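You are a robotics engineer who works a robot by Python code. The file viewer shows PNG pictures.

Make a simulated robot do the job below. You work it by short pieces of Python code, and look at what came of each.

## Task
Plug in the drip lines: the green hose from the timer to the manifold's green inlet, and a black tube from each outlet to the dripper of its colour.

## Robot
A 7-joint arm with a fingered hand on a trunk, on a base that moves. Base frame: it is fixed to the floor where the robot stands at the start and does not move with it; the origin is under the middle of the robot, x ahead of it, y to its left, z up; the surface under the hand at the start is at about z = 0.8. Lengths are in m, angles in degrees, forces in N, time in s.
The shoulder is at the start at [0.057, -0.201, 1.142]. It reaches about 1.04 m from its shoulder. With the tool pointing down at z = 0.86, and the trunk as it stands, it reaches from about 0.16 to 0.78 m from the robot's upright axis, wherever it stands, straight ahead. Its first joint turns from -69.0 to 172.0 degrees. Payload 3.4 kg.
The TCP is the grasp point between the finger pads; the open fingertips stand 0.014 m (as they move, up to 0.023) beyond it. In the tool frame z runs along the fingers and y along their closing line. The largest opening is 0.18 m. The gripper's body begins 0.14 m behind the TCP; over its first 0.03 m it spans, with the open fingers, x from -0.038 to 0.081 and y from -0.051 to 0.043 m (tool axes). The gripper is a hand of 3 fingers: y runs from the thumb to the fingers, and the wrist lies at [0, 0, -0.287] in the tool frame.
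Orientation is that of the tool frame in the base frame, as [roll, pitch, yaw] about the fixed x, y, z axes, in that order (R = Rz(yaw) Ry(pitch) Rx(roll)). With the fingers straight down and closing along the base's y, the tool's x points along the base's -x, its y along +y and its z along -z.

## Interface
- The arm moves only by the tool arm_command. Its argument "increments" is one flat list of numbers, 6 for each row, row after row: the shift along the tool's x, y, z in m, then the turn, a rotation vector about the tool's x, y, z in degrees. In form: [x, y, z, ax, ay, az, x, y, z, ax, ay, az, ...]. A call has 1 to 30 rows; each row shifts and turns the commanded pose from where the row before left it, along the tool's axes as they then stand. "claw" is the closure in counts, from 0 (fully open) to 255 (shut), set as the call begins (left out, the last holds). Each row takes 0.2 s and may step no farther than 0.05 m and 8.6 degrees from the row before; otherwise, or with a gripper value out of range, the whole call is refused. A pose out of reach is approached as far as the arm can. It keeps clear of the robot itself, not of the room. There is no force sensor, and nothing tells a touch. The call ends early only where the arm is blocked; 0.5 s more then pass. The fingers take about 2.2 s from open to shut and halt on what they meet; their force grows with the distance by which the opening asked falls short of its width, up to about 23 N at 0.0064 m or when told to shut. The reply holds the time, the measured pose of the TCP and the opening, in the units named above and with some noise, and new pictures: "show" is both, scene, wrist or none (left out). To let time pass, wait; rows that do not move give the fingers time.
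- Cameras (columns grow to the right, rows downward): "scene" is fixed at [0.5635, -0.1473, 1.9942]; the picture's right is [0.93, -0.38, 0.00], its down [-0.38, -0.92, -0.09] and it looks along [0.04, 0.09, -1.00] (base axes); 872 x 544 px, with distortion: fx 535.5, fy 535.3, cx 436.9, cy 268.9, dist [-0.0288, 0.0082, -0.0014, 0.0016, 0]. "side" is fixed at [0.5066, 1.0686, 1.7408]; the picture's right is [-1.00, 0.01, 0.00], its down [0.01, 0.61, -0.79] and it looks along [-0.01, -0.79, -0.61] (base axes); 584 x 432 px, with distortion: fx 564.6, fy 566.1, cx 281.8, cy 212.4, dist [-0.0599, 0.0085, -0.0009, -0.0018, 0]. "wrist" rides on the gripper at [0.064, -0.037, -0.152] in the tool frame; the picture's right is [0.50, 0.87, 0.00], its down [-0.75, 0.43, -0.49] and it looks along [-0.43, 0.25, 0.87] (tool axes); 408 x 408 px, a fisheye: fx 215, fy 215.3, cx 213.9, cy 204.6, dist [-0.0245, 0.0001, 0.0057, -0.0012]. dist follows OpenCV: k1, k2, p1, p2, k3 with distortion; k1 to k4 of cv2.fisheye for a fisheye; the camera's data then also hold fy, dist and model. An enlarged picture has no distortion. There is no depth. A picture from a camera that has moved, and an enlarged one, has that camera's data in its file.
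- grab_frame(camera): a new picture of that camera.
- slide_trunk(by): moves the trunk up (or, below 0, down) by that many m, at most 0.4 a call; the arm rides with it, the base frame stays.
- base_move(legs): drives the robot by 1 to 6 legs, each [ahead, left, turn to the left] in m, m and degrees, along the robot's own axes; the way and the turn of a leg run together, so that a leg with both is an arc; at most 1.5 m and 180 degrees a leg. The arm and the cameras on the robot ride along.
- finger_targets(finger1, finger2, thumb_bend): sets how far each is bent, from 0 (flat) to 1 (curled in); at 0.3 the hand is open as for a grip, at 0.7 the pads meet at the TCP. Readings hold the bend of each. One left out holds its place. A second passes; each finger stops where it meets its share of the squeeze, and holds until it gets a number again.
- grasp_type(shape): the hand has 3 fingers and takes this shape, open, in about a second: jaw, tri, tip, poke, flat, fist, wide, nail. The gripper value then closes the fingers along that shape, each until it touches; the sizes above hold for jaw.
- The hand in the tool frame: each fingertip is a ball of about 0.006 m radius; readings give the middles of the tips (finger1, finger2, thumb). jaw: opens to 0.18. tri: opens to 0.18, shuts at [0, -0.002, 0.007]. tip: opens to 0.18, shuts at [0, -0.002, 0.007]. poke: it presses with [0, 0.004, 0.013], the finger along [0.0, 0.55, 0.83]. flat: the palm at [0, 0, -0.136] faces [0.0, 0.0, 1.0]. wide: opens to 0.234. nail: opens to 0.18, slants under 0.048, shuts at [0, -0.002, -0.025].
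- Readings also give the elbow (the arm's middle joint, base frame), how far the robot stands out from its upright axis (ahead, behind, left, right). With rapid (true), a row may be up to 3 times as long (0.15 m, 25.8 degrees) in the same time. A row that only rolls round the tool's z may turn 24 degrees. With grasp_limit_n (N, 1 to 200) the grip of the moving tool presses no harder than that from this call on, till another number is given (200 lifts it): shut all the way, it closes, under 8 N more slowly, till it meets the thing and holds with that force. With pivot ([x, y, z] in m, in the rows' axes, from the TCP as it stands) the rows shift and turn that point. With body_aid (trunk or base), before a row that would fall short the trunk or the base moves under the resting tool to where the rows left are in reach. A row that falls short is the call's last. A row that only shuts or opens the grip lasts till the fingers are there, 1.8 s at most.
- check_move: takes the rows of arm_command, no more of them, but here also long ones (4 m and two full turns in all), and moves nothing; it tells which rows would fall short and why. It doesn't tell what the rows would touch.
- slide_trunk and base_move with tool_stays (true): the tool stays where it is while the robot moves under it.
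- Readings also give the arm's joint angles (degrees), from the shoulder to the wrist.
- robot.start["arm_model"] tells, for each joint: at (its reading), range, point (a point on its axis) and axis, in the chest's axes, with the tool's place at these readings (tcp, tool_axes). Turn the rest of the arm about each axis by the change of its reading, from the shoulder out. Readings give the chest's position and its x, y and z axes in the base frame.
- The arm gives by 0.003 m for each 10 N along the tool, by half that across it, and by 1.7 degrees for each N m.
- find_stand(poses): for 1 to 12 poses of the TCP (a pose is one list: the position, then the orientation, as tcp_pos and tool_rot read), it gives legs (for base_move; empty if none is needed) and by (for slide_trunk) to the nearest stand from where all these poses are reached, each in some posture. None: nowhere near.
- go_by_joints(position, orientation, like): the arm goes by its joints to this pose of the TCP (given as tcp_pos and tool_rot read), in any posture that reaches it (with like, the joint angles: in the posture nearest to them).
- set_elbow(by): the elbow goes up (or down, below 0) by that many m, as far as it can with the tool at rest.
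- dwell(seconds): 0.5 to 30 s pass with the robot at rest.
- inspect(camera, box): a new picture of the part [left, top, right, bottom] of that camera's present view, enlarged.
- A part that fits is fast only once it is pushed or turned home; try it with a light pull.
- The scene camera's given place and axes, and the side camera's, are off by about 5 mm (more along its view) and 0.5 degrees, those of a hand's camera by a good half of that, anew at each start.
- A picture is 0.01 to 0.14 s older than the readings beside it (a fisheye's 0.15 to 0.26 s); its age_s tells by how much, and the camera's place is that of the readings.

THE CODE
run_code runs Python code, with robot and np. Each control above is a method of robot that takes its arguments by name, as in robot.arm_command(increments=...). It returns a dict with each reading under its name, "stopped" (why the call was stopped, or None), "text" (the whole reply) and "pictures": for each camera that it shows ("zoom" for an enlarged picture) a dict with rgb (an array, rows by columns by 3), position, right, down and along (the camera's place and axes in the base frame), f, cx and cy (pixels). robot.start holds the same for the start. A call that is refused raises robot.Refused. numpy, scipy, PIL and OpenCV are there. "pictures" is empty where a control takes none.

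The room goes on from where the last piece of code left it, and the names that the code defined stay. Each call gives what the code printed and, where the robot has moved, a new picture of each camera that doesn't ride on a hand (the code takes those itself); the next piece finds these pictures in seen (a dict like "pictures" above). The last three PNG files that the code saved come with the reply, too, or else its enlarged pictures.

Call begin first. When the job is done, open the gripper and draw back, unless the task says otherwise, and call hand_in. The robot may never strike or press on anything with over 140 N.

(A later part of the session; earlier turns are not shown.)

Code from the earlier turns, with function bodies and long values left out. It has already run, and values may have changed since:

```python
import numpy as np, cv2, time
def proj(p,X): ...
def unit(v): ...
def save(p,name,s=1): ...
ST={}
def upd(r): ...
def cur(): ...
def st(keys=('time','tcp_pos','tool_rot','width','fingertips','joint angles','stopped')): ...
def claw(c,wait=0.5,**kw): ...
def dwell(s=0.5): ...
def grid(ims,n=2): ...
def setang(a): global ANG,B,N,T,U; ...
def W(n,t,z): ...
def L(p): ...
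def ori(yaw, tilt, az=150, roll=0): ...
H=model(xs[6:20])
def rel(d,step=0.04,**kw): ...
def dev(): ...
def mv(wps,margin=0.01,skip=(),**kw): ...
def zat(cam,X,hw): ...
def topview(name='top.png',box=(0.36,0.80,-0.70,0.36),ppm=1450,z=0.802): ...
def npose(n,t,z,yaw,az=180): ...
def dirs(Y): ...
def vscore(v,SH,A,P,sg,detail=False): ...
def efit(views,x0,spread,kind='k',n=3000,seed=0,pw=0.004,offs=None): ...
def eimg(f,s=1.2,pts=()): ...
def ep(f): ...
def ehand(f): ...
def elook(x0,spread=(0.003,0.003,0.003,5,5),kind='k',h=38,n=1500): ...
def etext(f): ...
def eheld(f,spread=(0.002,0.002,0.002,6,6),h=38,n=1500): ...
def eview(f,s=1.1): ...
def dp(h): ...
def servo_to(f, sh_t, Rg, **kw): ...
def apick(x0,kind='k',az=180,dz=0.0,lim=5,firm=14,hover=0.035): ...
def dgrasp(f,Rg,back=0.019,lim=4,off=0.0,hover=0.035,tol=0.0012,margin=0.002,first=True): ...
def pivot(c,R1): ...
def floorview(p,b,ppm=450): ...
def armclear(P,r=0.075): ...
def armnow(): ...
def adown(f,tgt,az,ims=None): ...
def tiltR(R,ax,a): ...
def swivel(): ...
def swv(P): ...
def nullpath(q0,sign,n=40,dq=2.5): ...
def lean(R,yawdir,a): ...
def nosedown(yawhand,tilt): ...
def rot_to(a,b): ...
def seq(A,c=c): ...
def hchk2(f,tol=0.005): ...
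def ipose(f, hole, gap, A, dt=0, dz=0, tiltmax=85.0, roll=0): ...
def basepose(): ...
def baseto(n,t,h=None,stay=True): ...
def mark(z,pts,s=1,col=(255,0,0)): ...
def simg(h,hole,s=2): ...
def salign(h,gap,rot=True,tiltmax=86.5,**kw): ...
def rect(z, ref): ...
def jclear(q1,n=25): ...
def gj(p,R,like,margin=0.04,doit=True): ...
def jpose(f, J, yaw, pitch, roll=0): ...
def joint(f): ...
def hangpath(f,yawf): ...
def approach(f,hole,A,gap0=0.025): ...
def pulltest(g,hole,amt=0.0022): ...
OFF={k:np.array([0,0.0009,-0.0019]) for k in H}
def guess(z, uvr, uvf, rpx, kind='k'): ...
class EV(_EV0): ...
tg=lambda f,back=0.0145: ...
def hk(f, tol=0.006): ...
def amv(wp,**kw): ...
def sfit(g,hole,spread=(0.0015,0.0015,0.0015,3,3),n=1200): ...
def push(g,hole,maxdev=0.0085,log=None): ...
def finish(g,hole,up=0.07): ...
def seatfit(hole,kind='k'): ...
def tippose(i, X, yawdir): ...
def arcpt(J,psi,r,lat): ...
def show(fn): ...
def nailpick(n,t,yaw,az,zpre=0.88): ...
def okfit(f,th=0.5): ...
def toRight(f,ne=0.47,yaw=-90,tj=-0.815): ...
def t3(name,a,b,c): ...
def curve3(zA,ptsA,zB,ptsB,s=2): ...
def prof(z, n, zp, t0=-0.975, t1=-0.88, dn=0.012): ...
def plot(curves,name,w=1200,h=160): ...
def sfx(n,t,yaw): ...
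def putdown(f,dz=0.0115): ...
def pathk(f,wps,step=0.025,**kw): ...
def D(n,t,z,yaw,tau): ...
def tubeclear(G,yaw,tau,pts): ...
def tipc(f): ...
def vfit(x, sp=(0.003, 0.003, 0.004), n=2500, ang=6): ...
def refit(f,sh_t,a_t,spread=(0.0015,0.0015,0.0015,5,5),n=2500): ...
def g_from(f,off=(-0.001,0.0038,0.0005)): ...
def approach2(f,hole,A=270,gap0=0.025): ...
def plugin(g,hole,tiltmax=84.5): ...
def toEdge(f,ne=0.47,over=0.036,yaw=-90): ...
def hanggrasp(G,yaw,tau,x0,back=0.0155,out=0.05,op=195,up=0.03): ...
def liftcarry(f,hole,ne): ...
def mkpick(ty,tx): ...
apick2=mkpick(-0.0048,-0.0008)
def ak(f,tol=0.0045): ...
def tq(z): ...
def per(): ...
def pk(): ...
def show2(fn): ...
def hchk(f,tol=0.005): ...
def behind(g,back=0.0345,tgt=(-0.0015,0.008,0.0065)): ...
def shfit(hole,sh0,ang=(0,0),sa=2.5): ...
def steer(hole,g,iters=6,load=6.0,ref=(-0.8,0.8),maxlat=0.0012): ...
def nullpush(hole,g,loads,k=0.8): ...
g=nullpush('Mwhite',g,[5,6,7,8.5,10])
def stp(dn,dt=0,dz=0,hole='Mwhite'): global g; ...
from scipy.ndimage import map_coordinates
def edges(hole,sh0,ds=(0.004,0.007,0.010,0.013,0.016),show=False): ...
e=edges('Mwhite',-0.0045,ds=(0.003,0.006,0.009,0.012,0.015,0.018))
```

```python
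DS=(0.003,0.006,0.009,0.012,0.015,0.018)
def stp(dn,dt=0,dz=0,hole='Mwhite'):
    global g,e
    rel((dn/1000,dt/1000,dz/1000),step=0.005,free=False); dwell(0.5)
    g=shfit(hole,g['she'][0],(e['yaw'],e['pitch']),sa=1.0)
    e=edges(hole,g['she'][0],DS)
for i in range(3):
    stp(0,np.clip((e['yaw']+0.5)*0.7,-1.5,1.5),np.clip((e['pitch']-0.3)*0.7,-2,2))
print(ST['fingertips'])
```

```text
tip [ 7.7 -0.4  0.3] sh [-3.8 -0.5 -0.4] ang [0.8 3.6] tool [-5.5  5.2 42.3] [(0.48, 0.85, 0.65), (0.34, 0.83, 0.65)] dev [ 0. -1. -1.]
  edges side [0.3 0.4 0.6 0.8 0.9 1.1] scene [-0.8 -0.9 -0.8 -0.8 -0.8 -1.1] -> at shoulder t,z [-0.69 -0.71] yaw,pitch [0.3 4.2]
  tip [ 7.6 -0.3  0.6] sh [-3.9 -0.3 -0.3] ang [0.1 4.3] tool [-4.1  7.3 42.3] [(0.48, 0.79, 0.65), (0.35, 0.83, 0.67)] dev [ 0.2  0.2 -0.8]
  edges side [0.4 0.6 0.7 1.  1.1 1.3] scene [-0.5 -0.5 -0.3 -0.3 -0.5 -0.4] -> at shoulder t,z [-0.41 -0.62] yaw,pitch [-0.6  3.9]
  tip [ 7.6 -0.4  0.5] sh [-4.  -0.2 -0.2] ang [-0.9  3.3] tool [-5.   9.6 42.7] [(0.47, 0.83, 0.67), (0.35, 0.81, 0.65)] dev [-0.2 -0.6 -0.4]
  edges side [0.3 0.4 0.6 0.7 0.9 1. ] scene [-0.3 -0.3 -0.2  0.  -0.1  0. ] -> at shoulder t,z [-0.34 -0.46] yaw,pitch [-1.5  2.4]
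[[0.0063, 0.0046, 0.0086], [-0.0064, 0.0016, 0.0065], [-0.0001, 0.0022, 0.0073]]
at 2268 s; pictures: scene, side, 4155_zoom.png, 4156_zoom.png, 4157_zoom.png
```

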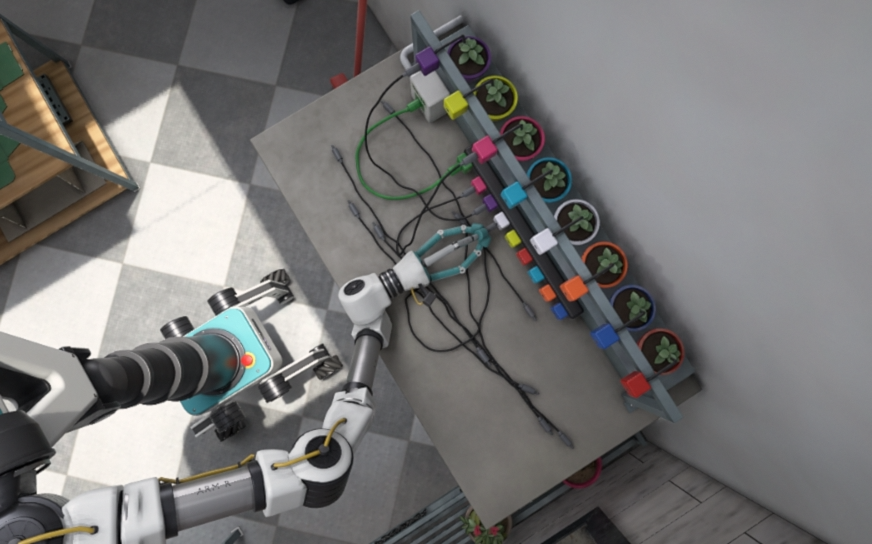

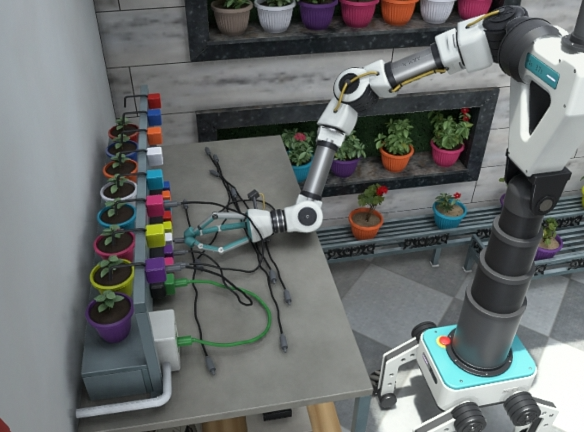

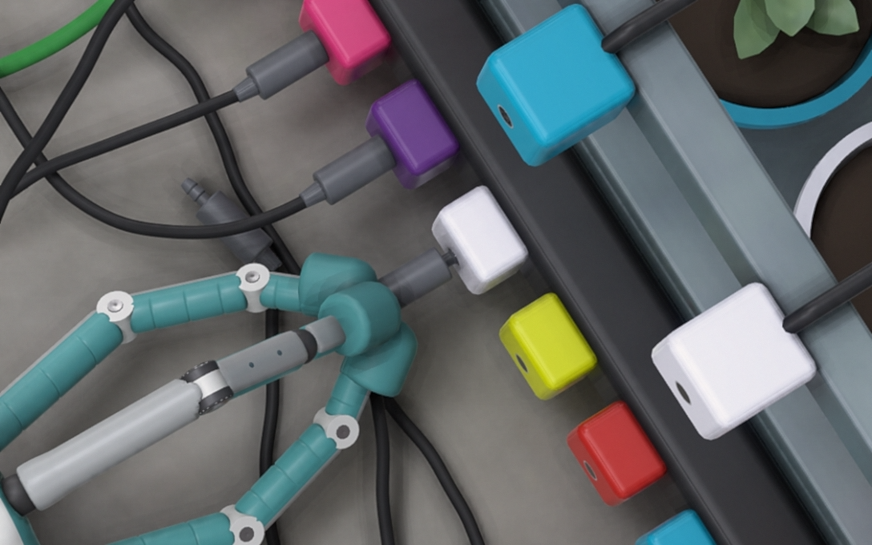

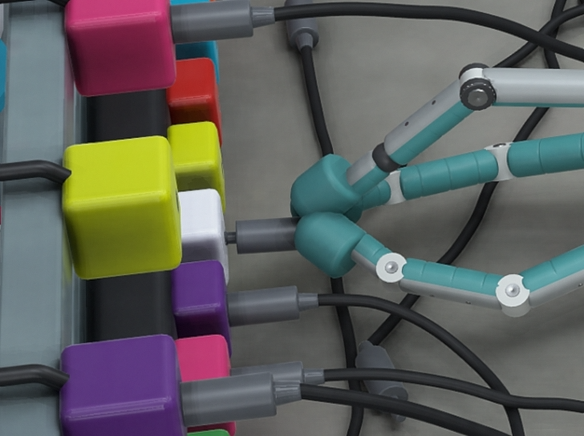

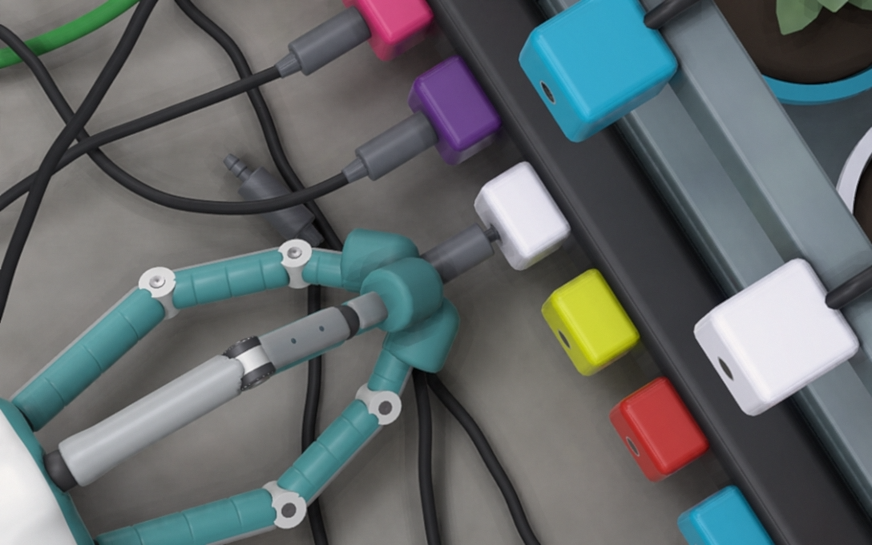

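```python
claw(220,0.8,grasp_limit_n=200)
g=shfit('Mwhite',-0.004,(0,0)); e=edges('Mwhite',g['she'][0],DS)
def wfit(g):
    p,R=cur()
    return refit({'kind':'k'},g['st']-np.array([-0.001,0.0042,0.0005]),R.T@N,spread=(0.0012,0.0012,0.0012,1.0,1.0))
def ringerr(f,back=0.0365):
    p,R=cur()
    c=f['sh_t']-back*(R.T@N)
    return B.T@R@(c-np.array([0,0.0003,0.007])),c
f=wfit(g); etext(f); d,c=ringerr(f); print(d,c)
rel(d,step=0.004,free=False); dwell(0.6)
g=shfit('Mwhite',-0.004,(0,0)); f=wfit(g); etext(f); print(ringerr(f))
save(eview(f,1.2),'a.png')
```

```text
tip [ 7.2 -0.7 -0.5] sh [-4.4 -0.4 -0.4] ang [-1.7 -0.4] tool [-4.8  9.7 42.4] [(0.5, 0.91, 0.76), (0.37, 0.72, 0.58)] dev [-0.2 -0.6 -0.6]
  edges side [0.2 0.4 0.5 0.6 0.8 0.9] scene [-0.5 -0.4 -0.3 -0.2 -0.3 -0.3] -> at shoulder t,z [-0.43 -0.47] yaw,pitch [-1.   2.6]
 tool: sh [-4.   5.1 41.5] a [-0.04  -0.125  0.991] | x [ 0.7417 -0.1378  0.8428 -0.4368  1.6268] [(0.49, 0.92, 1.0)] [-0.2 -0.6 -0.6]
[-0.0025  0.0025 -0.0081] [-0.0024  0.0086  0.0052]
  tip [ 7.4 -0.9 -0.3] sh [-4.2 -0.5 -0.5] ang [-1.9  0.7] tool [-2.   0.7 45.5] [(0.53, 0.91, 0.93), (0.38, 0.82, 0.65)] dev [-1.3 -0.2 -1.2]
 tool: sh [ 0.1 -3.4 44.2] a [-0.055 -0.069  0.996] | x [ 0.7404 -0.1376  0.8441  0.5191 -1.5504] [(0.38, 0.93, 1.0)] [-1.3 -0.2 -1.2]
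(array([ 0.0008, -0.0018,  0.0002]), array([0.0017, 0.0001, 0.0079]))
at 2272 s; pictures: scene, side, a.png
```

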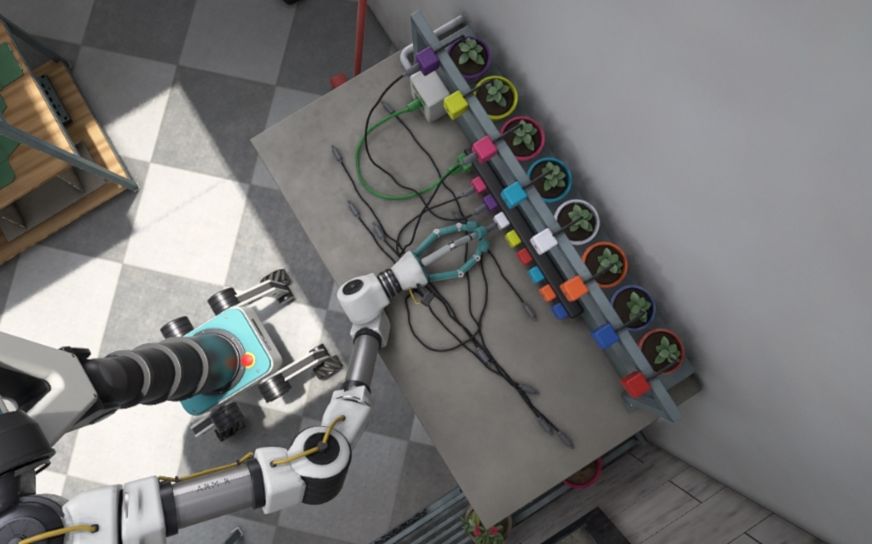

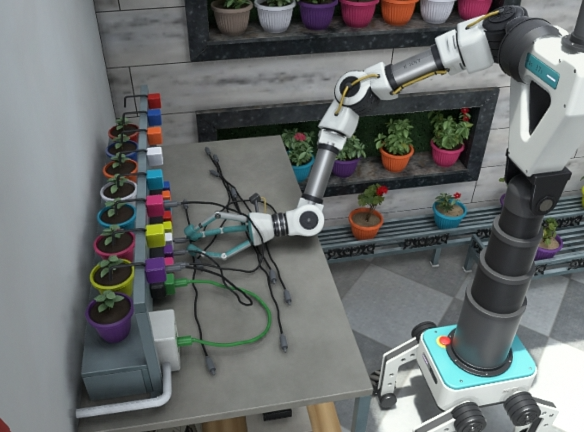

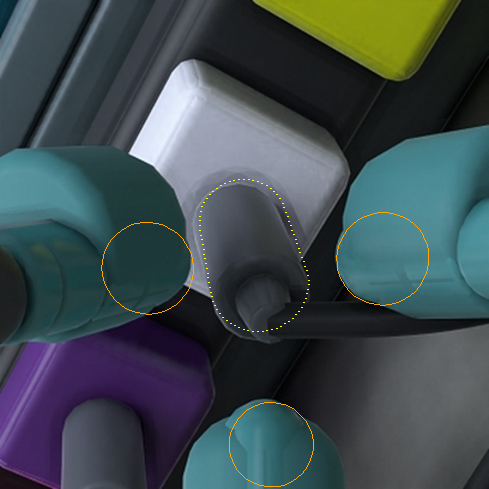

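```python
claw(247,0.8,grasp_limit_n=200); print(ST['fingertips'])
e=edges('Mwhite',g['she'][0],DS)
for i in range(6):
    stp(2.0,np.clip((e['yaw']+0.5)*0.35,-0.7,0.7) if i>1 else 0,np.clip((e['pitch']-0.3)*0.35,-0.8,0.8) if i>1 else 0)
    print('     ',ST['fingertips'])
    if g['she'][0]>0.0002 or dev()[0]<-7.5: break
save(grid(simg(g,'Mwhite'),2),'a.png')
```

```text
[[0.0079, 0.0044, 0.0072], [-0.0084, 0.0047, 0.0067], [0.0, -0.0075, 0.0069]]
  edges side [0.1 0.3 0.4 0.6 0.6 0.8] scene [0.  0.1 0.4 0.5 0.6 0.6] -> at shoulder t,z [-0.09 -0.08] yaw,pitch [-2.6  1.1]
  tip [ 7.1 -0.6  0.2] sh [-4.5 -0.   0. ] ang [-2.9  0.9] tool [-1.9  0.8 44.3] [(0.53, 0.91, 0.77), (0.36, 0.85, 0.67)] dev [-2.4  0.4 -0.7]
  edges side [0.2 0.3 0.4 0.6 0.7 0.8] scene [0.1 0.2 0.4 0.6 0.7 0.7] -> at shoulder t,z [-0.01 -0.09] yaw,pitch [-2.7  0.9]
      [[0.0084, 0.0047, 0.0076], [-0.0076, 0.0045, 0.0077], [0.0, -0.0075, 0.0069]]
  tip [ 7.  -0.6 -0.1] sh [-4.5 -0.  -0.1] ang [-2.9  0.3] tool [-1.2  0.4 42.5] [(0.5, 0.88, 0.69), (0.36, 0.84, 0.67)] dev [-2.7  1.  -1.4]
  edges side [0.3 0.4 0.6 0.7 0.9 1. ] scene [0.1 0.2 0.4 0.6 0.7 0.8] -> at shoulder t,z [-0.03 -0.21] yaw,pitch [-3.   1.2]
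      [[0.0084, 0.0047, 0.0076], [-0.0076, 0.0045, 0.0077], [-0.0002, -0.008, 0.0073]]
  tip [ 7.1 -0.8  0. ] sh [-4.5 -0.1 -0.2] ang [-3.1  0.9] tool [-4.2  0.8 40.3] [(0.5, 0.81, 0.67), (0.35, 0.77, 0.63)] dev [-2.5 -1.5 -1.5]
  edges side [0.2 0.4 0.5 0.6 0.7 0.9] scene [0.  0.1 0.2 0.3 0.3 0.4] -> at shoulder t,z [-0.04 -0.16] yaw,pitch [-1.6  1.8]
      [[0.0084, 0.0047, 0.0076], [-0.0098, 0.006, 0.0079], [-0.0002, -0.008, 0.0073]]
  tip [ 7.1 -0.4  0.4] sh [-4.5  0.   0. ] ang [-2.2  1.5] tool [-1.4  2.2 39.3] [(0.48, 0.85, 0.66), (0.35, 0.77, 0.61)] dev [-3.3  1.7 -0.7]
  edges side [0.2 0.4 0.6 0.7 0.8 1. ] scene [1.9 0.2 0.4 0.5 0.7 0.7] -> at shoulder t,z [1.11 0.79] yaw,pitch [1.9 5.3]
      [[0.0084, 0.0047, 0.0076], [-0.008, 0.007, 0.0081], [-0.0005, -0.0067, 0.0072]]
  tip [7.8 0.7 1.2] sh [-3.8  0.3  0.1] ang [2.  5.4] tool [-0.2  0.9 39. ] [(0.47, 0.83, 0.66), (0.28, 0.7, 0.61)] dev [-4.3  2.5 -2.7]
  edges side [0.3 0.5 0.7 0.9 1.  1.2] scene [2.  0.4 0.6 0.9 1.  1.1] -> at shoulder t,z [1.18 0.77] yaw,pitch [0.9 5.1]
      [[0.0084, 0.0047, 0.0076], [-0.008, 0.007, 0.0081], [0.0002, -0.0064, 0.0055]]
  tip [8.  0.3 1.1] sh [-3.6  0.2  0.1] ang [0.6 4.9] tool [-0.8  2.5 39.3] [(0.48, 0.81, 0.66), (0.29, 0.71, 0.61)] dev [-6.3  1.3 -1.8]
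  edges side [0.3 0.4 0.6 0.8 1.  1.2] scene [-1.4  0.4  0.7  0.9  1.2  1.2] -> at shoulder t,z [-0.98 -0.89] yaw,pitch [-8.3 -2.2]
      [[0.0084, 0.0047, 0.0076], [-0.007, 0.0074, 0.0081], [0.0002, -0.0064, 0.0055]]
at 2281 s; pictures: scene, side, a.png
```

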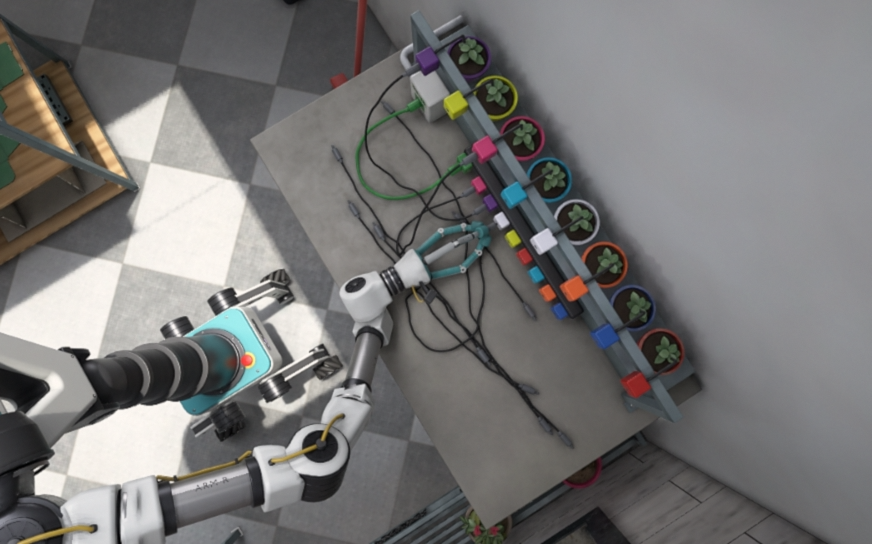

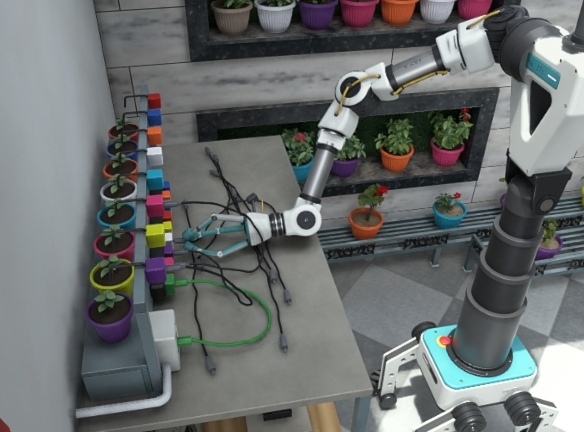

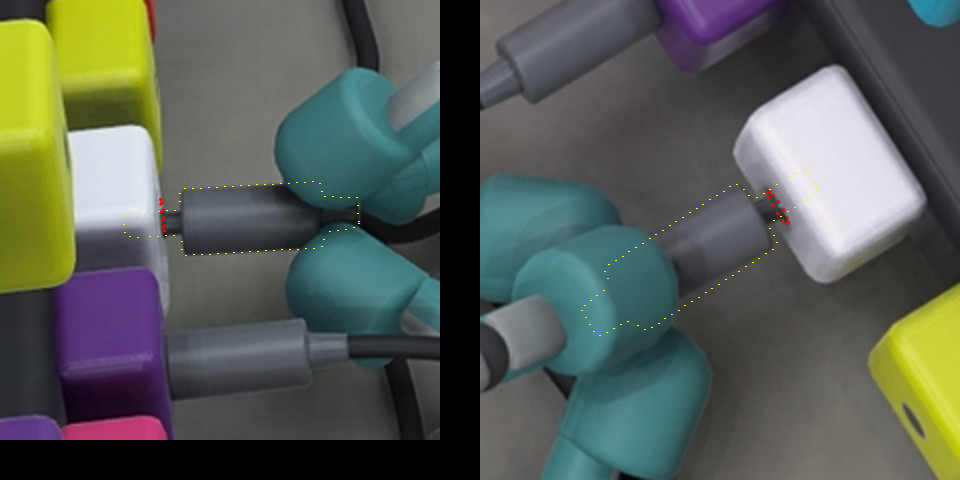

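```python
from scipy.stats import theilslopes
def edges(hole,sh0,ds=None,pr=True):
    ds=ds or (0.005,0.007,0.009,0.011,0.013,0.015,0.017,0.019)
    C=H[hole]+B@OFF[hole]
    zs={'side':zat('side',C-0.02*N,49),'scene':zat('scene',C-0.02*N,73)}
    dirs=[];fit=[];offs=[]
    s=np.arange(-0.012,0.01201,0.0001); dsm=np.array(ds)*1000
    for cam,z in zs.items():
        v=unit(C-np.array(z['position'])); u=unit(np.cross(N,v))
        if (B.T@u)[1]<0: u=-u
        im=z['rgb'].astype(float).mean(2); G_=[]
        for d in ds:
            prof=0
            for dd in (-0.0007,0,0.0007):
                X=C+(sh0-d+dd)*N+s[:,None]*u
                uv=np.array([proj(z,x) for x in X[::40]])
                prof=prof+map_coordinates(im,[np.interp(s,s[::40],uv[:,1]),np.interp(s,s[::40],uv[:,0])],order=1)/3
            G_.append(np.minimum(np.abs(np.gradient(np.convolve(prof,np.ones(5)/5,'same'))),6))
        best=(-1,)
        ii=np.arange(len(s))
        for sl in np.arange(-0.16,0.1601,0.004):
            cs=np.arange(-2.0,2.01,0.05)
            tot=np.zeros(len(cs))
            for gq,d in zip(G_,dsm):
                c=(cs+sl*d)*10+120
                tot+=np.sqrt(np.interp(c-69,ii,gq))+np.sqrt(np.interp(c+69,ii,gq))
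            k=tot.argmax()
            if tot[k]>best[0]: best=(tot[k],cs[k],sl)
        dirs.append((B.T@u)[1:]); fit.append(best[1:])
    tz=np.linalg.solve(np.array(dirs),np.array(fit))
    e=dict(t=tz[0,0],z=tz[1,0],yaw=-np.degrees(tz[0,1]),pitch=-np.degrees(tz[1,1]),ims=list(zs.values()))
    # depth: gap between socket face and shoulder, side camera
    if pr: print('  edges t,z',np.round([e['t'],e['z']],2),'yaw,pitch',np.round([e['yaw'],e['pitch']],1))
    return e
def stp(dn,dt=0,dz=0,hole='Mwhite'):
    global g,e
    rel((dn/1000,dt/1000,dz/1000),step=0.005,free=False); dwell(0.5)
    e=edges(hole,g['she'][0])
    g=shfit(hole,g['she'][0],(e['yaw'],e['pitch']),sa=0.7)
_=edges('Mpurple',0.001)
e=edges('Mwhite',-0.0044)
for i in range(7):
    stp(np.clip(6.5+dev()[0],-2,1.5),np.clip((e['yaw']+0.3)*0.45,-1.2,1.2),np.clip((e['pitch']-0.3)*0.45,-1.2,1.2))
    if g['she'][0]>0.0002: break
print(ST['fingertips'])
save(grid(simg(g,'Mwhite'),2),'a.png')
```

```text
edges t,z [-0.44  0.28] yaw,pitch [-0.1  0.8]
  edges t,z [ 0.01 -0.06] yaw,pitch [-4.7  0.9]
  edges t,z [-0.08 -0.2 ] yaw,pitch [-4.7  0.6]
  tip [ 7.6 -0.9  0.1] sh [-3.9 -0.  -0. ] ang [-4.6  0.6] tool [-0.7  2.4 38.7] [(0.49, 0.83, 0.67), (0.34, 0.77, 0.61)] dev [-6.3  2.3 -2.4]
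  edges t,z [-0.11  0.1 ] yaw,pitch [-2.8  0.4]
  tip [ 8.3 -0.6  0.2] sh [-3.3 -0.1  0.2] ang [-2.6  0. ] tool [-2.2  2.  38.4] [(0.49, 0.84, 0.67), (0.34, 0.77, 0.61)] dev [-5.6  2.  -2.7]
  edges t,z [-0.36  0.09] yaw,pitch [-1.9  0.3]
  tip [11.7 -0.9  0.1] sh [ 0.1 -0.5  0.1] ang [-2.1  0.1] tool [-3.   2.3 39.7] [(0.48, 0.87, 0.69), (0.32, 0.74, 0.63)] dev [-4.4  1.9 -2.4]
  edges t,z [-0.55 -0.06] yaw,pitch [-0.4 -0.3]
  tip [12.4 -0.5 -0. ] sh [ 0.8 -0.4  0. ] ang [-0.6 -0.5] tool [-3.4  2.7 39.5] [(0.51, 0.84, 0.67), (0.38, 0.76, 0.61)] dev [-4.9  2.3 -2.1]
[[0.0075, 0.0039, 0.0088], [-0.007, 0.0074, 0.0081], [0.0002, -0.0064, 0.0055]]
at 2285 s; pictures: scene, side, a.png
```

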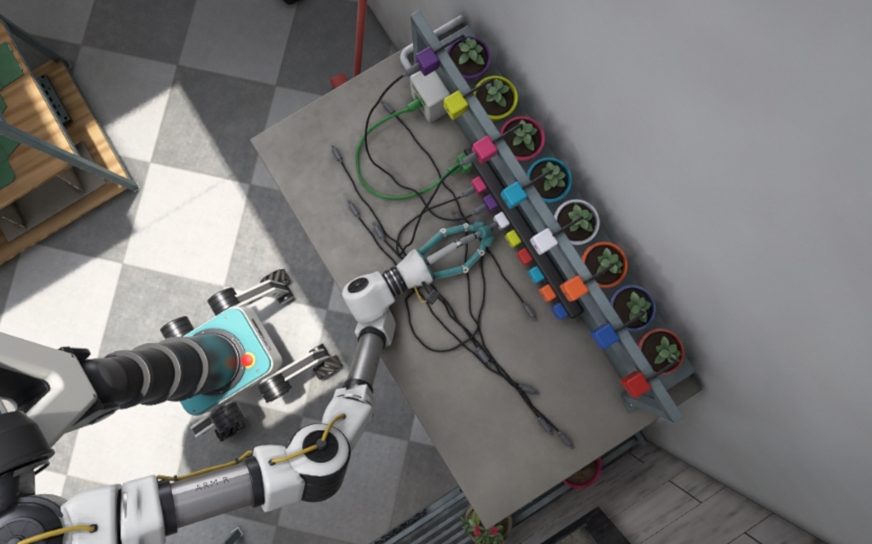

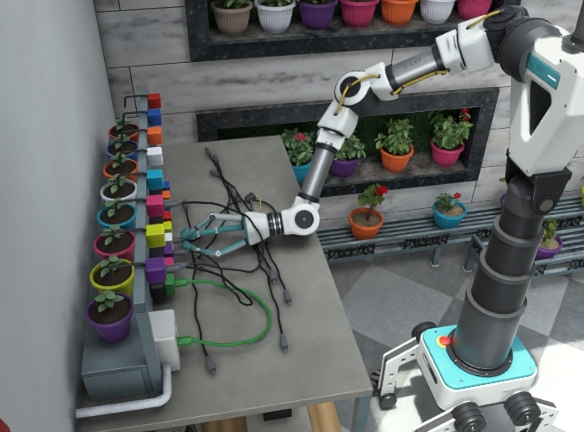

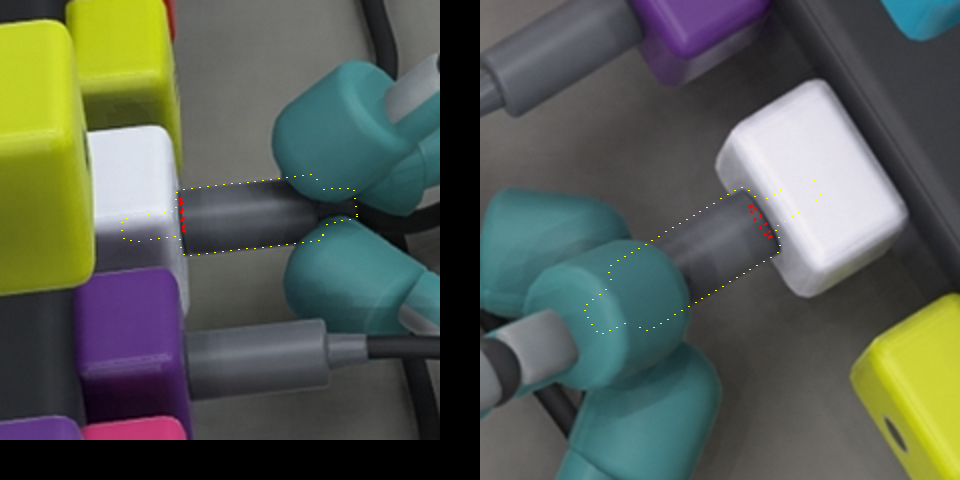

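```python
stp(1.5,0.3,-0.3)
d=dev(); rel((d[0]/1000-0.001,0.7*d[1]/1000,0.7*d[2]/1000),step=0.005,free=False); dwell(0.4)
claw(220,0.8)
g=shfit('Mwhite',0.0008); f=wfit(g); etext(f)
p,R=cur()
def graberr(f,back=0.019,tgt=(0,0.003,0.007)):
    p,R=cur()
    c=f['sh_t']-back*(R.T@N)
    return B.T@R@(c-np.array(tgt))
d=graberr(f); print(d)
rel(d,step=0.005,free=False); dwell(0.5)
g=shfit('Mwhite',0.0008); f=wfit(g); etext(f); print(graberr(f))
claw(255,0.8,grasp_limit_n=6); print(ST['fingertips'],dev())
for i in range(2):
    rel((-0.0018,0,0),step=0.002,free=False); dwell(0.4)
    g=shfit('Mwhite',0.0008,sa=0.7)
save(grid(simg(g,'Mwhite'),2),'a.png')
```

```text
edges t,z [-0.5  -0.02] yaw,pitch [-0.6 -0.5]
  tip [12.5 -0.6 -0. ] sh [ 0.9 -0.4  0.1] ang [-0.7 -0.7] tool [-3.1  2.8 39.2] [(0.51, 0.85, 0.67), (0.38, 0.75, 0.61)] dev [-6.1  2.2 -1.6]
Traceback (most recent call last):
  File "code331", line 2, in <module>
    d=dev(); rel((d[0]/1000-0.001,0.7*d[1]/1000,0.7*d[2]/1000),step=0.005,free=False); dwell(0.4)
                                                                                       ~~~~~^^^^^
Refused: 0.4 is not a number from 0.5 to 30
at 2287 s; pictures: scene, side, 4247_zoom.png, 4248_zoom.png, 4249_zoom.png
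```

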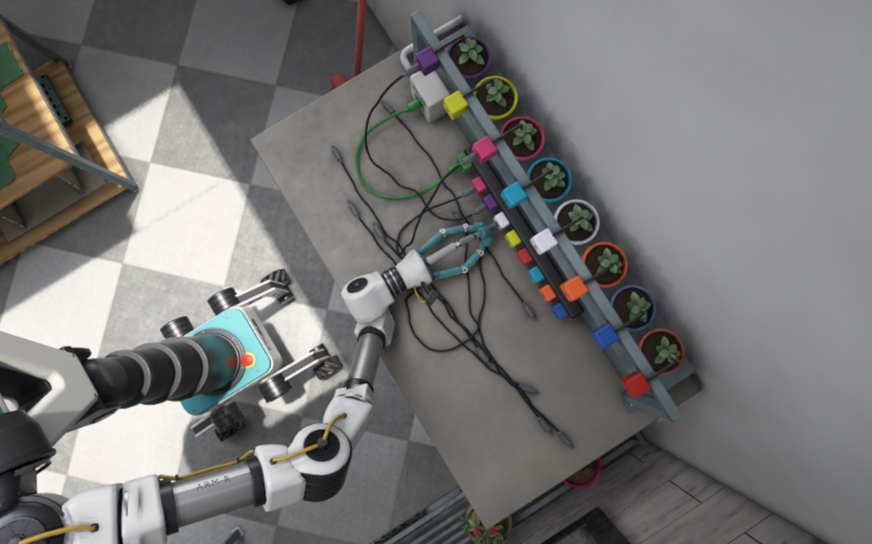

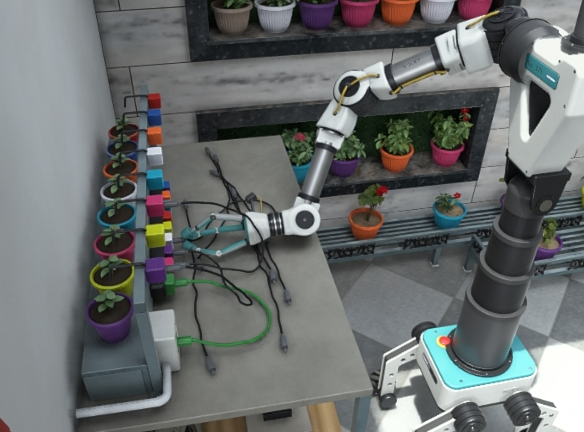

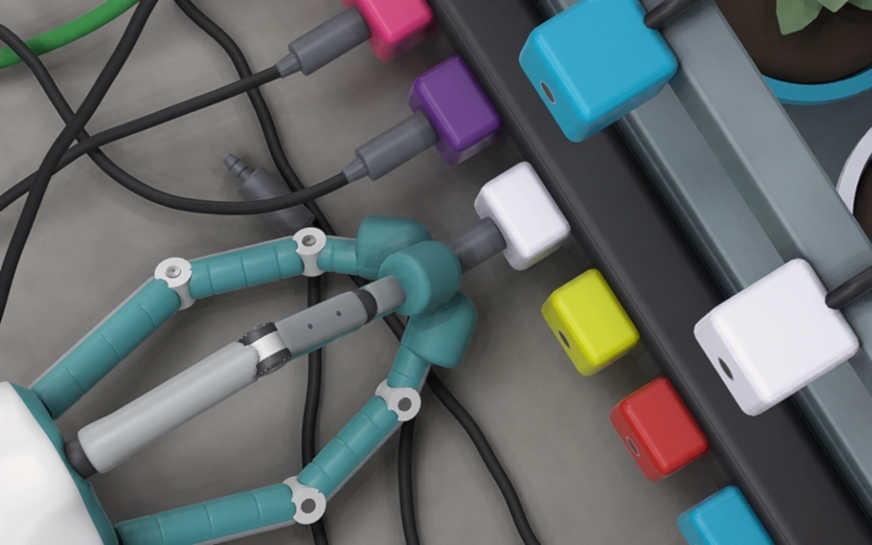

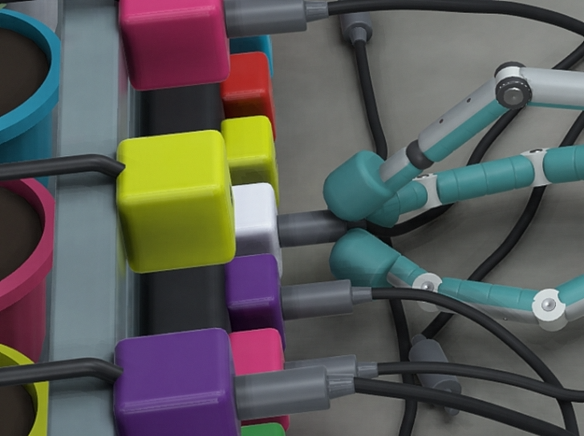

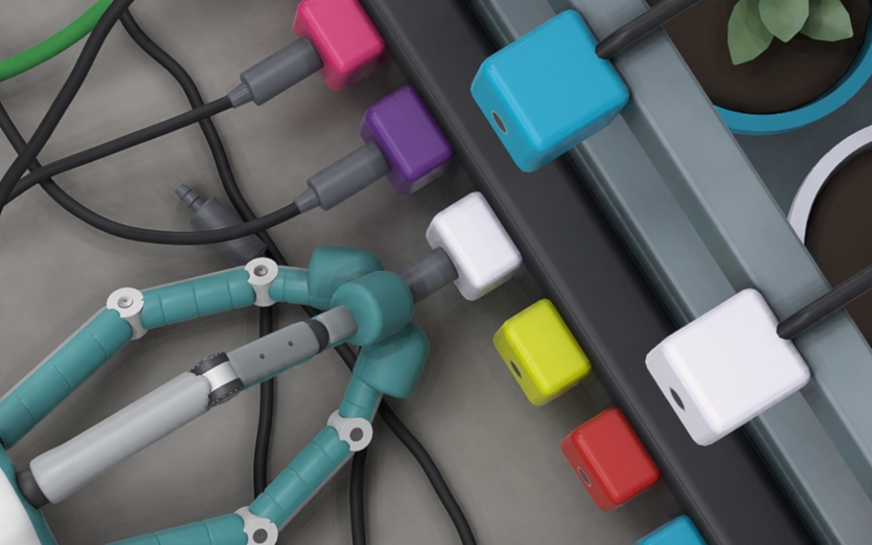

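```python
claw(220,0.8)
g=shfit('Mwhite',0.0008); f=wfit(g); etext(f)
def graberr(f,back=0.019,tgt=(0,0.003,0.007)):
    p,R=cur()
    c=f['sh_t']-back*(R.T@N)
    return B.T@R@(c-np.array(tgt))
d=graberr(f); print(d)
rel(d,step=0.005,free=False); dwell(0.5)
g=shfit('Mwhite',0.0008); f=wfit(g); etext(f); print(graberr(f))
claw(255,0.8,grasp_limit_n=6); print(ST['fingertips'],dev())
for i in range(2):
    rel((-0.0018,0,0),step=0.002,free=False); dwell(0.5)
    g=shfit('Mwhite',0.0008,sa=0.7)
save(grid(simg(g,'Mwhite'),2),'a.png')
```

```text
tip [12.6 -0.6 -0.3] sh [ 1.  -0.5 -0.1] ang [-0.6 -0.9] tool [-5.9  1.  40.9] [(0.58, 0.93, 0.87), (0.4, 0.72, 0.61)] dev [-0.9 -2.  -2.4]
 tool: sh [-3.2 -2.9 40.4] a [-0.031 -0.118  0.993] | x [ 0.7482 -0.1372  0.8452 -0.8738  1.2553] [(0.51, 0.93, 1.0)] [-0.9 -2.  -2.4]
[0.0149 0.0017 0.0027]
  tip [12.7 -0.8  0. ] sh [ 1.1 -0.5  0. ] ang [-1.5  0.1] tool [-0.3  5.7 26.5] [(0.52, 0.87, 0.84), (0.34, 0.45, 0.61)] dev [-0.7  1.4 -1.7]
 tool: sh [ 0.   1.6 26. ] a [-0.042 -0.101  0.994] | x [ 0.7458 -0.1363  0.8455 -0.1754  0.2388] [(0.41, 0.95, 1.0)] [-0.7  1.4 -1.7]
[-0.     -0.0009 -0.0004]
[[0.0106, 0.0048, 0.0064], [-0.0113, 0.0062, 0.0068], [0.0002, -0.0058, 0.0069]] [-0.6  1.1 -1.6]
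  tip [12.5 -0.3 -0.1] sh [ 0.9 -0.2 -0.1] ang [-0.2  0. ] tool [-0.6  5.8 26.5] [(0.48, 0.6, 0.64), (0.33, 0.56, 0.56)] dev [ 0.9  1.3 -1.8]
  tip [12.5 -0.4  0.2] sh [ 0.9 -0.4  0.1] ang [-0.  0.] tool [-1.5  7.9 28.1] [(0.47, 0.6, 0.6), (0.33, 0.55, 0.58)] dev [1.3 0.2 0.7]
at 2295 s; pictures: scene, side, a.png
```

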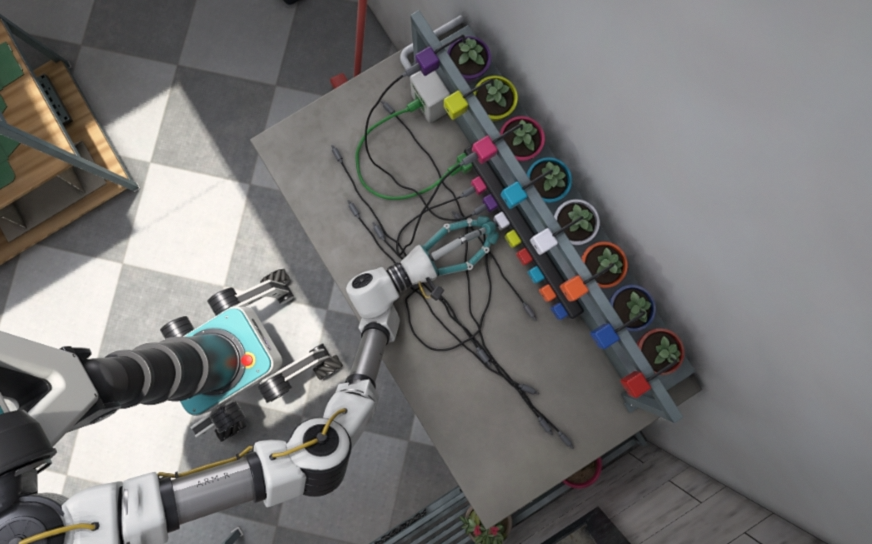

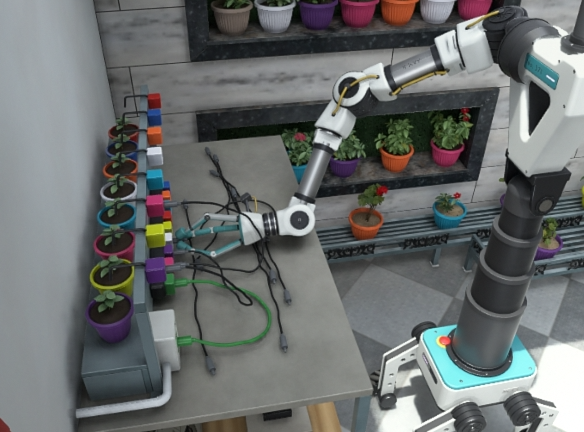

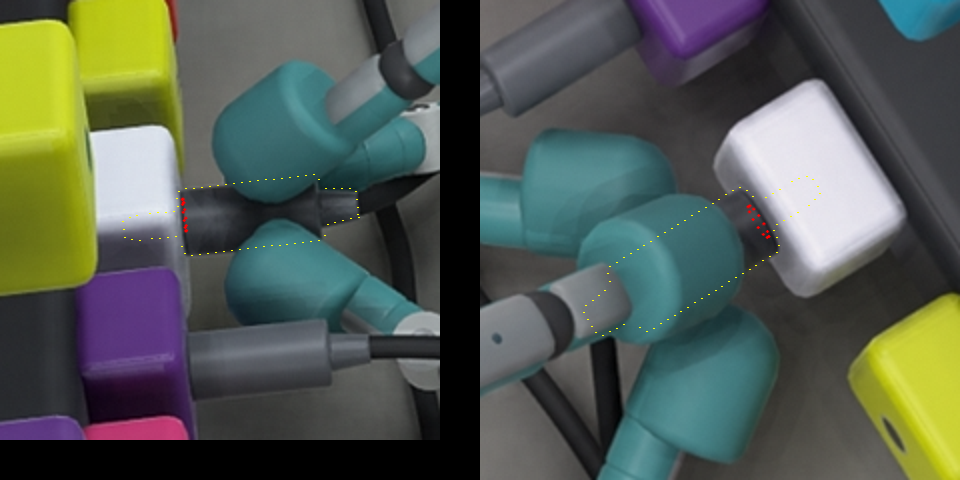

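```python
claw(212,0.8,grasp_limit_n=200)
rel((-0.025,0,0.002),step=0.008); rel((-0.025,-0.005,0.014),step=0.01); rel((-0.02,-0.04,0.04),step=0.015)
seatfit('Mwhite')
mv([D(0.60,-0.26,0.95,-15,70),D(0.52,-0.30,0.97,-45,45),D(0.42,-0.30,0.98,-80,15),D(0.30,-0.30,0.98,-110,0)],step=0.04)
topview('top.png'); print(st(('joint angles',)))
```

```text
seat Mwhite [ 1.1 -0.5 -0.2] [-0.2  0. ] [(0.59, 0.9, 1.0), (0.49, 0.91, 1.0)]
{'joint angles': [74.5, 75.2, -74.1, 139.0, 87.0, -93.2, -6.7]}
None
at 2305 s; pictures: scene, side, top.png
```

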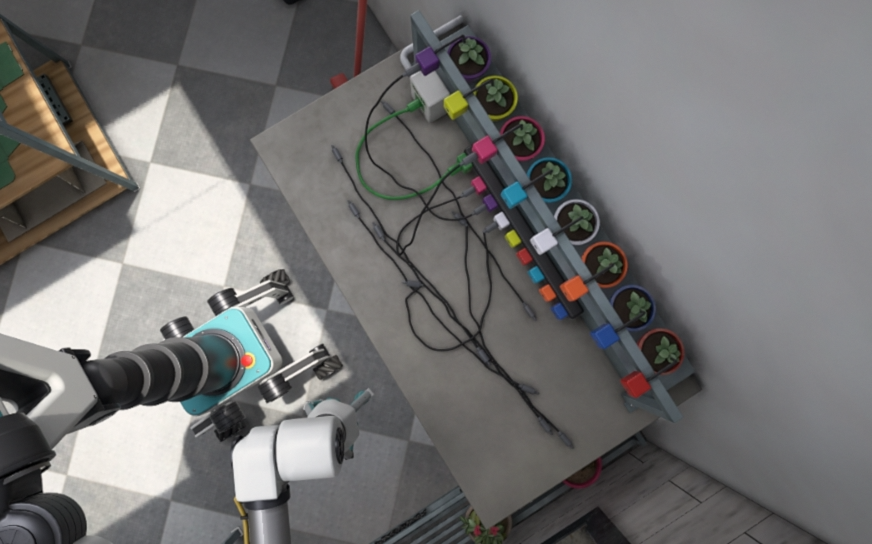

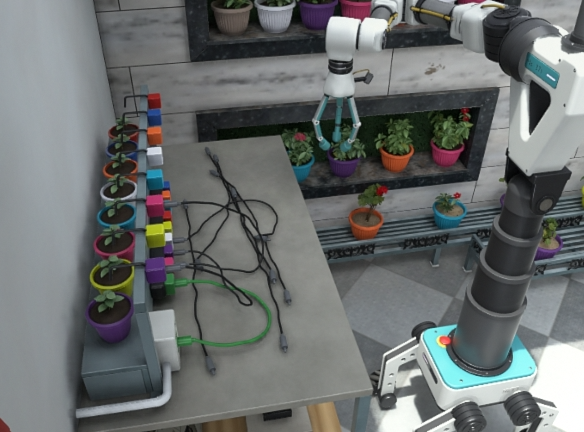

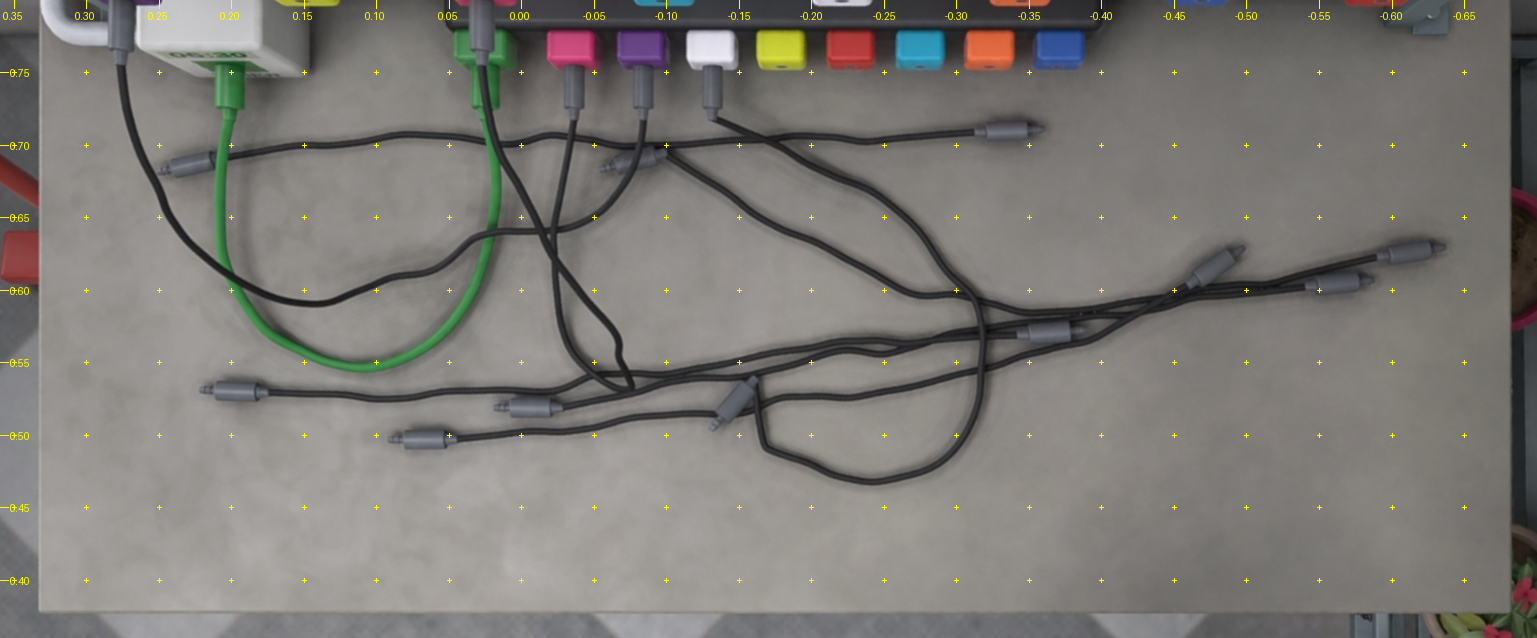

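```python
def sweep(pts,yaw=-110,z=0.8108,zup=0.87,step=0.012):
    if ST.get('shape')!='jaw': upd(robot.grasp_type(shape='jaw'))
    claw(255,1.0,grasp_limit_n=8)
    R=ori(yaw,0,270)
    amv((W(pts[0][0],pts[0][1],max(zup,L(cur()[0])[2]-0.03)),R),step=0.04)
    amv((W(pts[0][0],pts[0][1],zup),R),step=0.03)
    mv([(W(pts[0][0],pts[0][1],z),R)],step=0.01,margin=-0.004); dwell(0.5); print('sweep dev',dev())
    mv([(W(a,b,z),R) for a,b in pts[1:]],step=step,margin=-0.004); print('sweep dev',dev())
    rel((0,0,zup-z),step=0.015,margin=-0.004) if False else mv([(W(pts[-1][0],pts[-1][1],zup),R)],step=0.015,margin=-0.004)
sweep([(0.503,-0.198),(0.46,-0.155),(0.405,-0.105)])
amv((W(0.30,-0.15,0.95),ori(-110,0,270)),step=0.04)
topview('top.png',box=(0.34,0.78,-0.45,0.15)); print(st(('joint angles',)))
```

```text
sweep dev [0.3 0.3 3.7]
sweep dev [ 2.6 -1.3  3.1]
{'joint angles': [71.7, 52.8, -78.7, 139.6, 78.9, -96.4, 15.2]}
None
at 2319 s; pictures: scene, side, top.png
```

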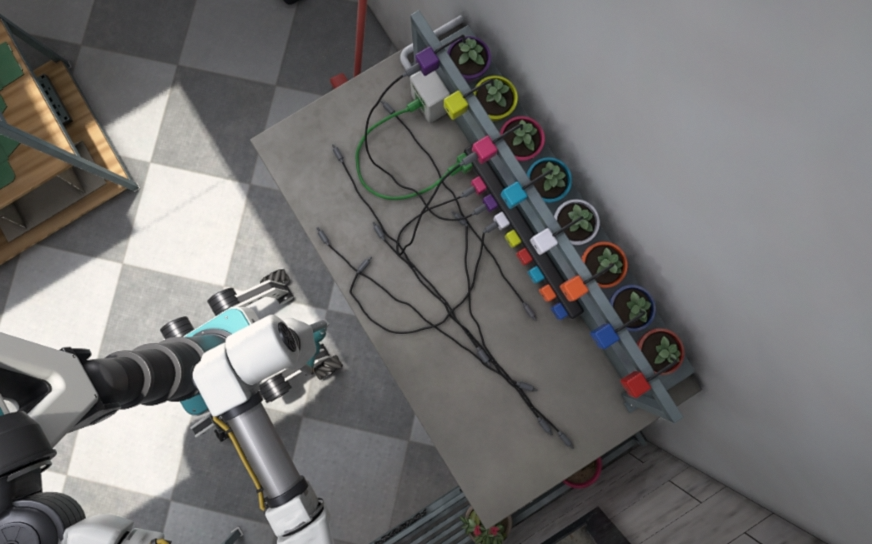

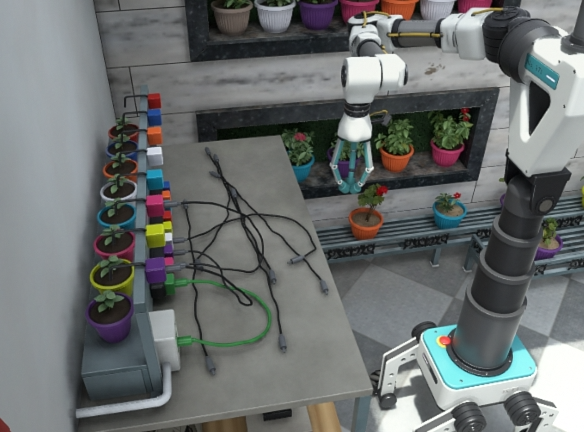

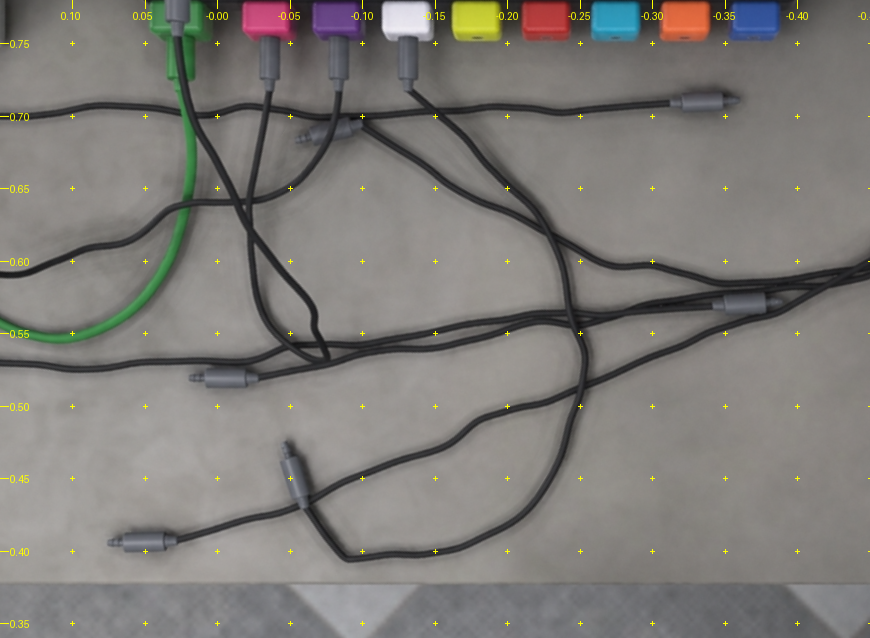

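```python
def npick(n,t,yaw,az=180,op=190,zpre=0.88,sh=0.0):
    if ST.get('shape')!='nail': upd(robot.grasp_type(shape='nail'))
    claw(op,0.8,grasp_limit_n=200)
    a=np.array([np.cos(np.radians(yaw)),np.sin(np.radians(yaw))])
    amv(npose(n,t,zpre,yaw,az))
    x0=np.array([n+0.0145*a[0],t+0.0145*a[1],0.8025,yaw,0])
    f,ims=apick2(x0,'k',az)
    save(grid(ims,len(ims)),'pick.png')
    return f
amv((W(0.36,-0.10,0.93),ori(-60,0,270)),step=0.04)
f=npick(0.452,-0.053,17,180,op=198)
print(st(('joint angles',)))
```

```text
tool: sh [-14.3  -5.7  10.2] a [-1.     0.022 -0.021] | x [ 0.4644 -0.0497  0.8048 18.0608  1.1528] [(0.56, 0.99, 1.0)] [-1.  -0.6 -0.1]
 tool: sh [-12.9  -6.  -18.4] a [-1.     0.001 -0.012] | x [ 0.4653 -0.0515  0.8044 17.8449  0.739 ] [(0.58, 0.93, 1.0)] [0.2 1.1 0.1]
  down [0.4 0.1 1.4]
  shut [[0.0082, 0.0052, -0.0267], [-0.0097, 0.0073, -0.0254], [-0.0003, -0.0149, -0.0262]] [-0.4  1.6  0. ]
 tool: sh [-27.   -7.7 -23.4] a [-0.982 -0.189 -0.027] | x [ 0.4784 -0.0487  0.8178  6.9726  1.5746] [(0.49, 0.85, 0.6)] [-0.9  2.  -1.5]
  held [[0.0045, 0.0064, -0.0275], [-0.0073, 0.007, -0.0262], [0.0001, -0.0128, -0.0263]]
{'joint angles': [66.3, 27.7, -88.6, 98.3, 66.6, -83.5, -36.1]}
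None
at 2335 s; pictures: scene, side, pick.png
```

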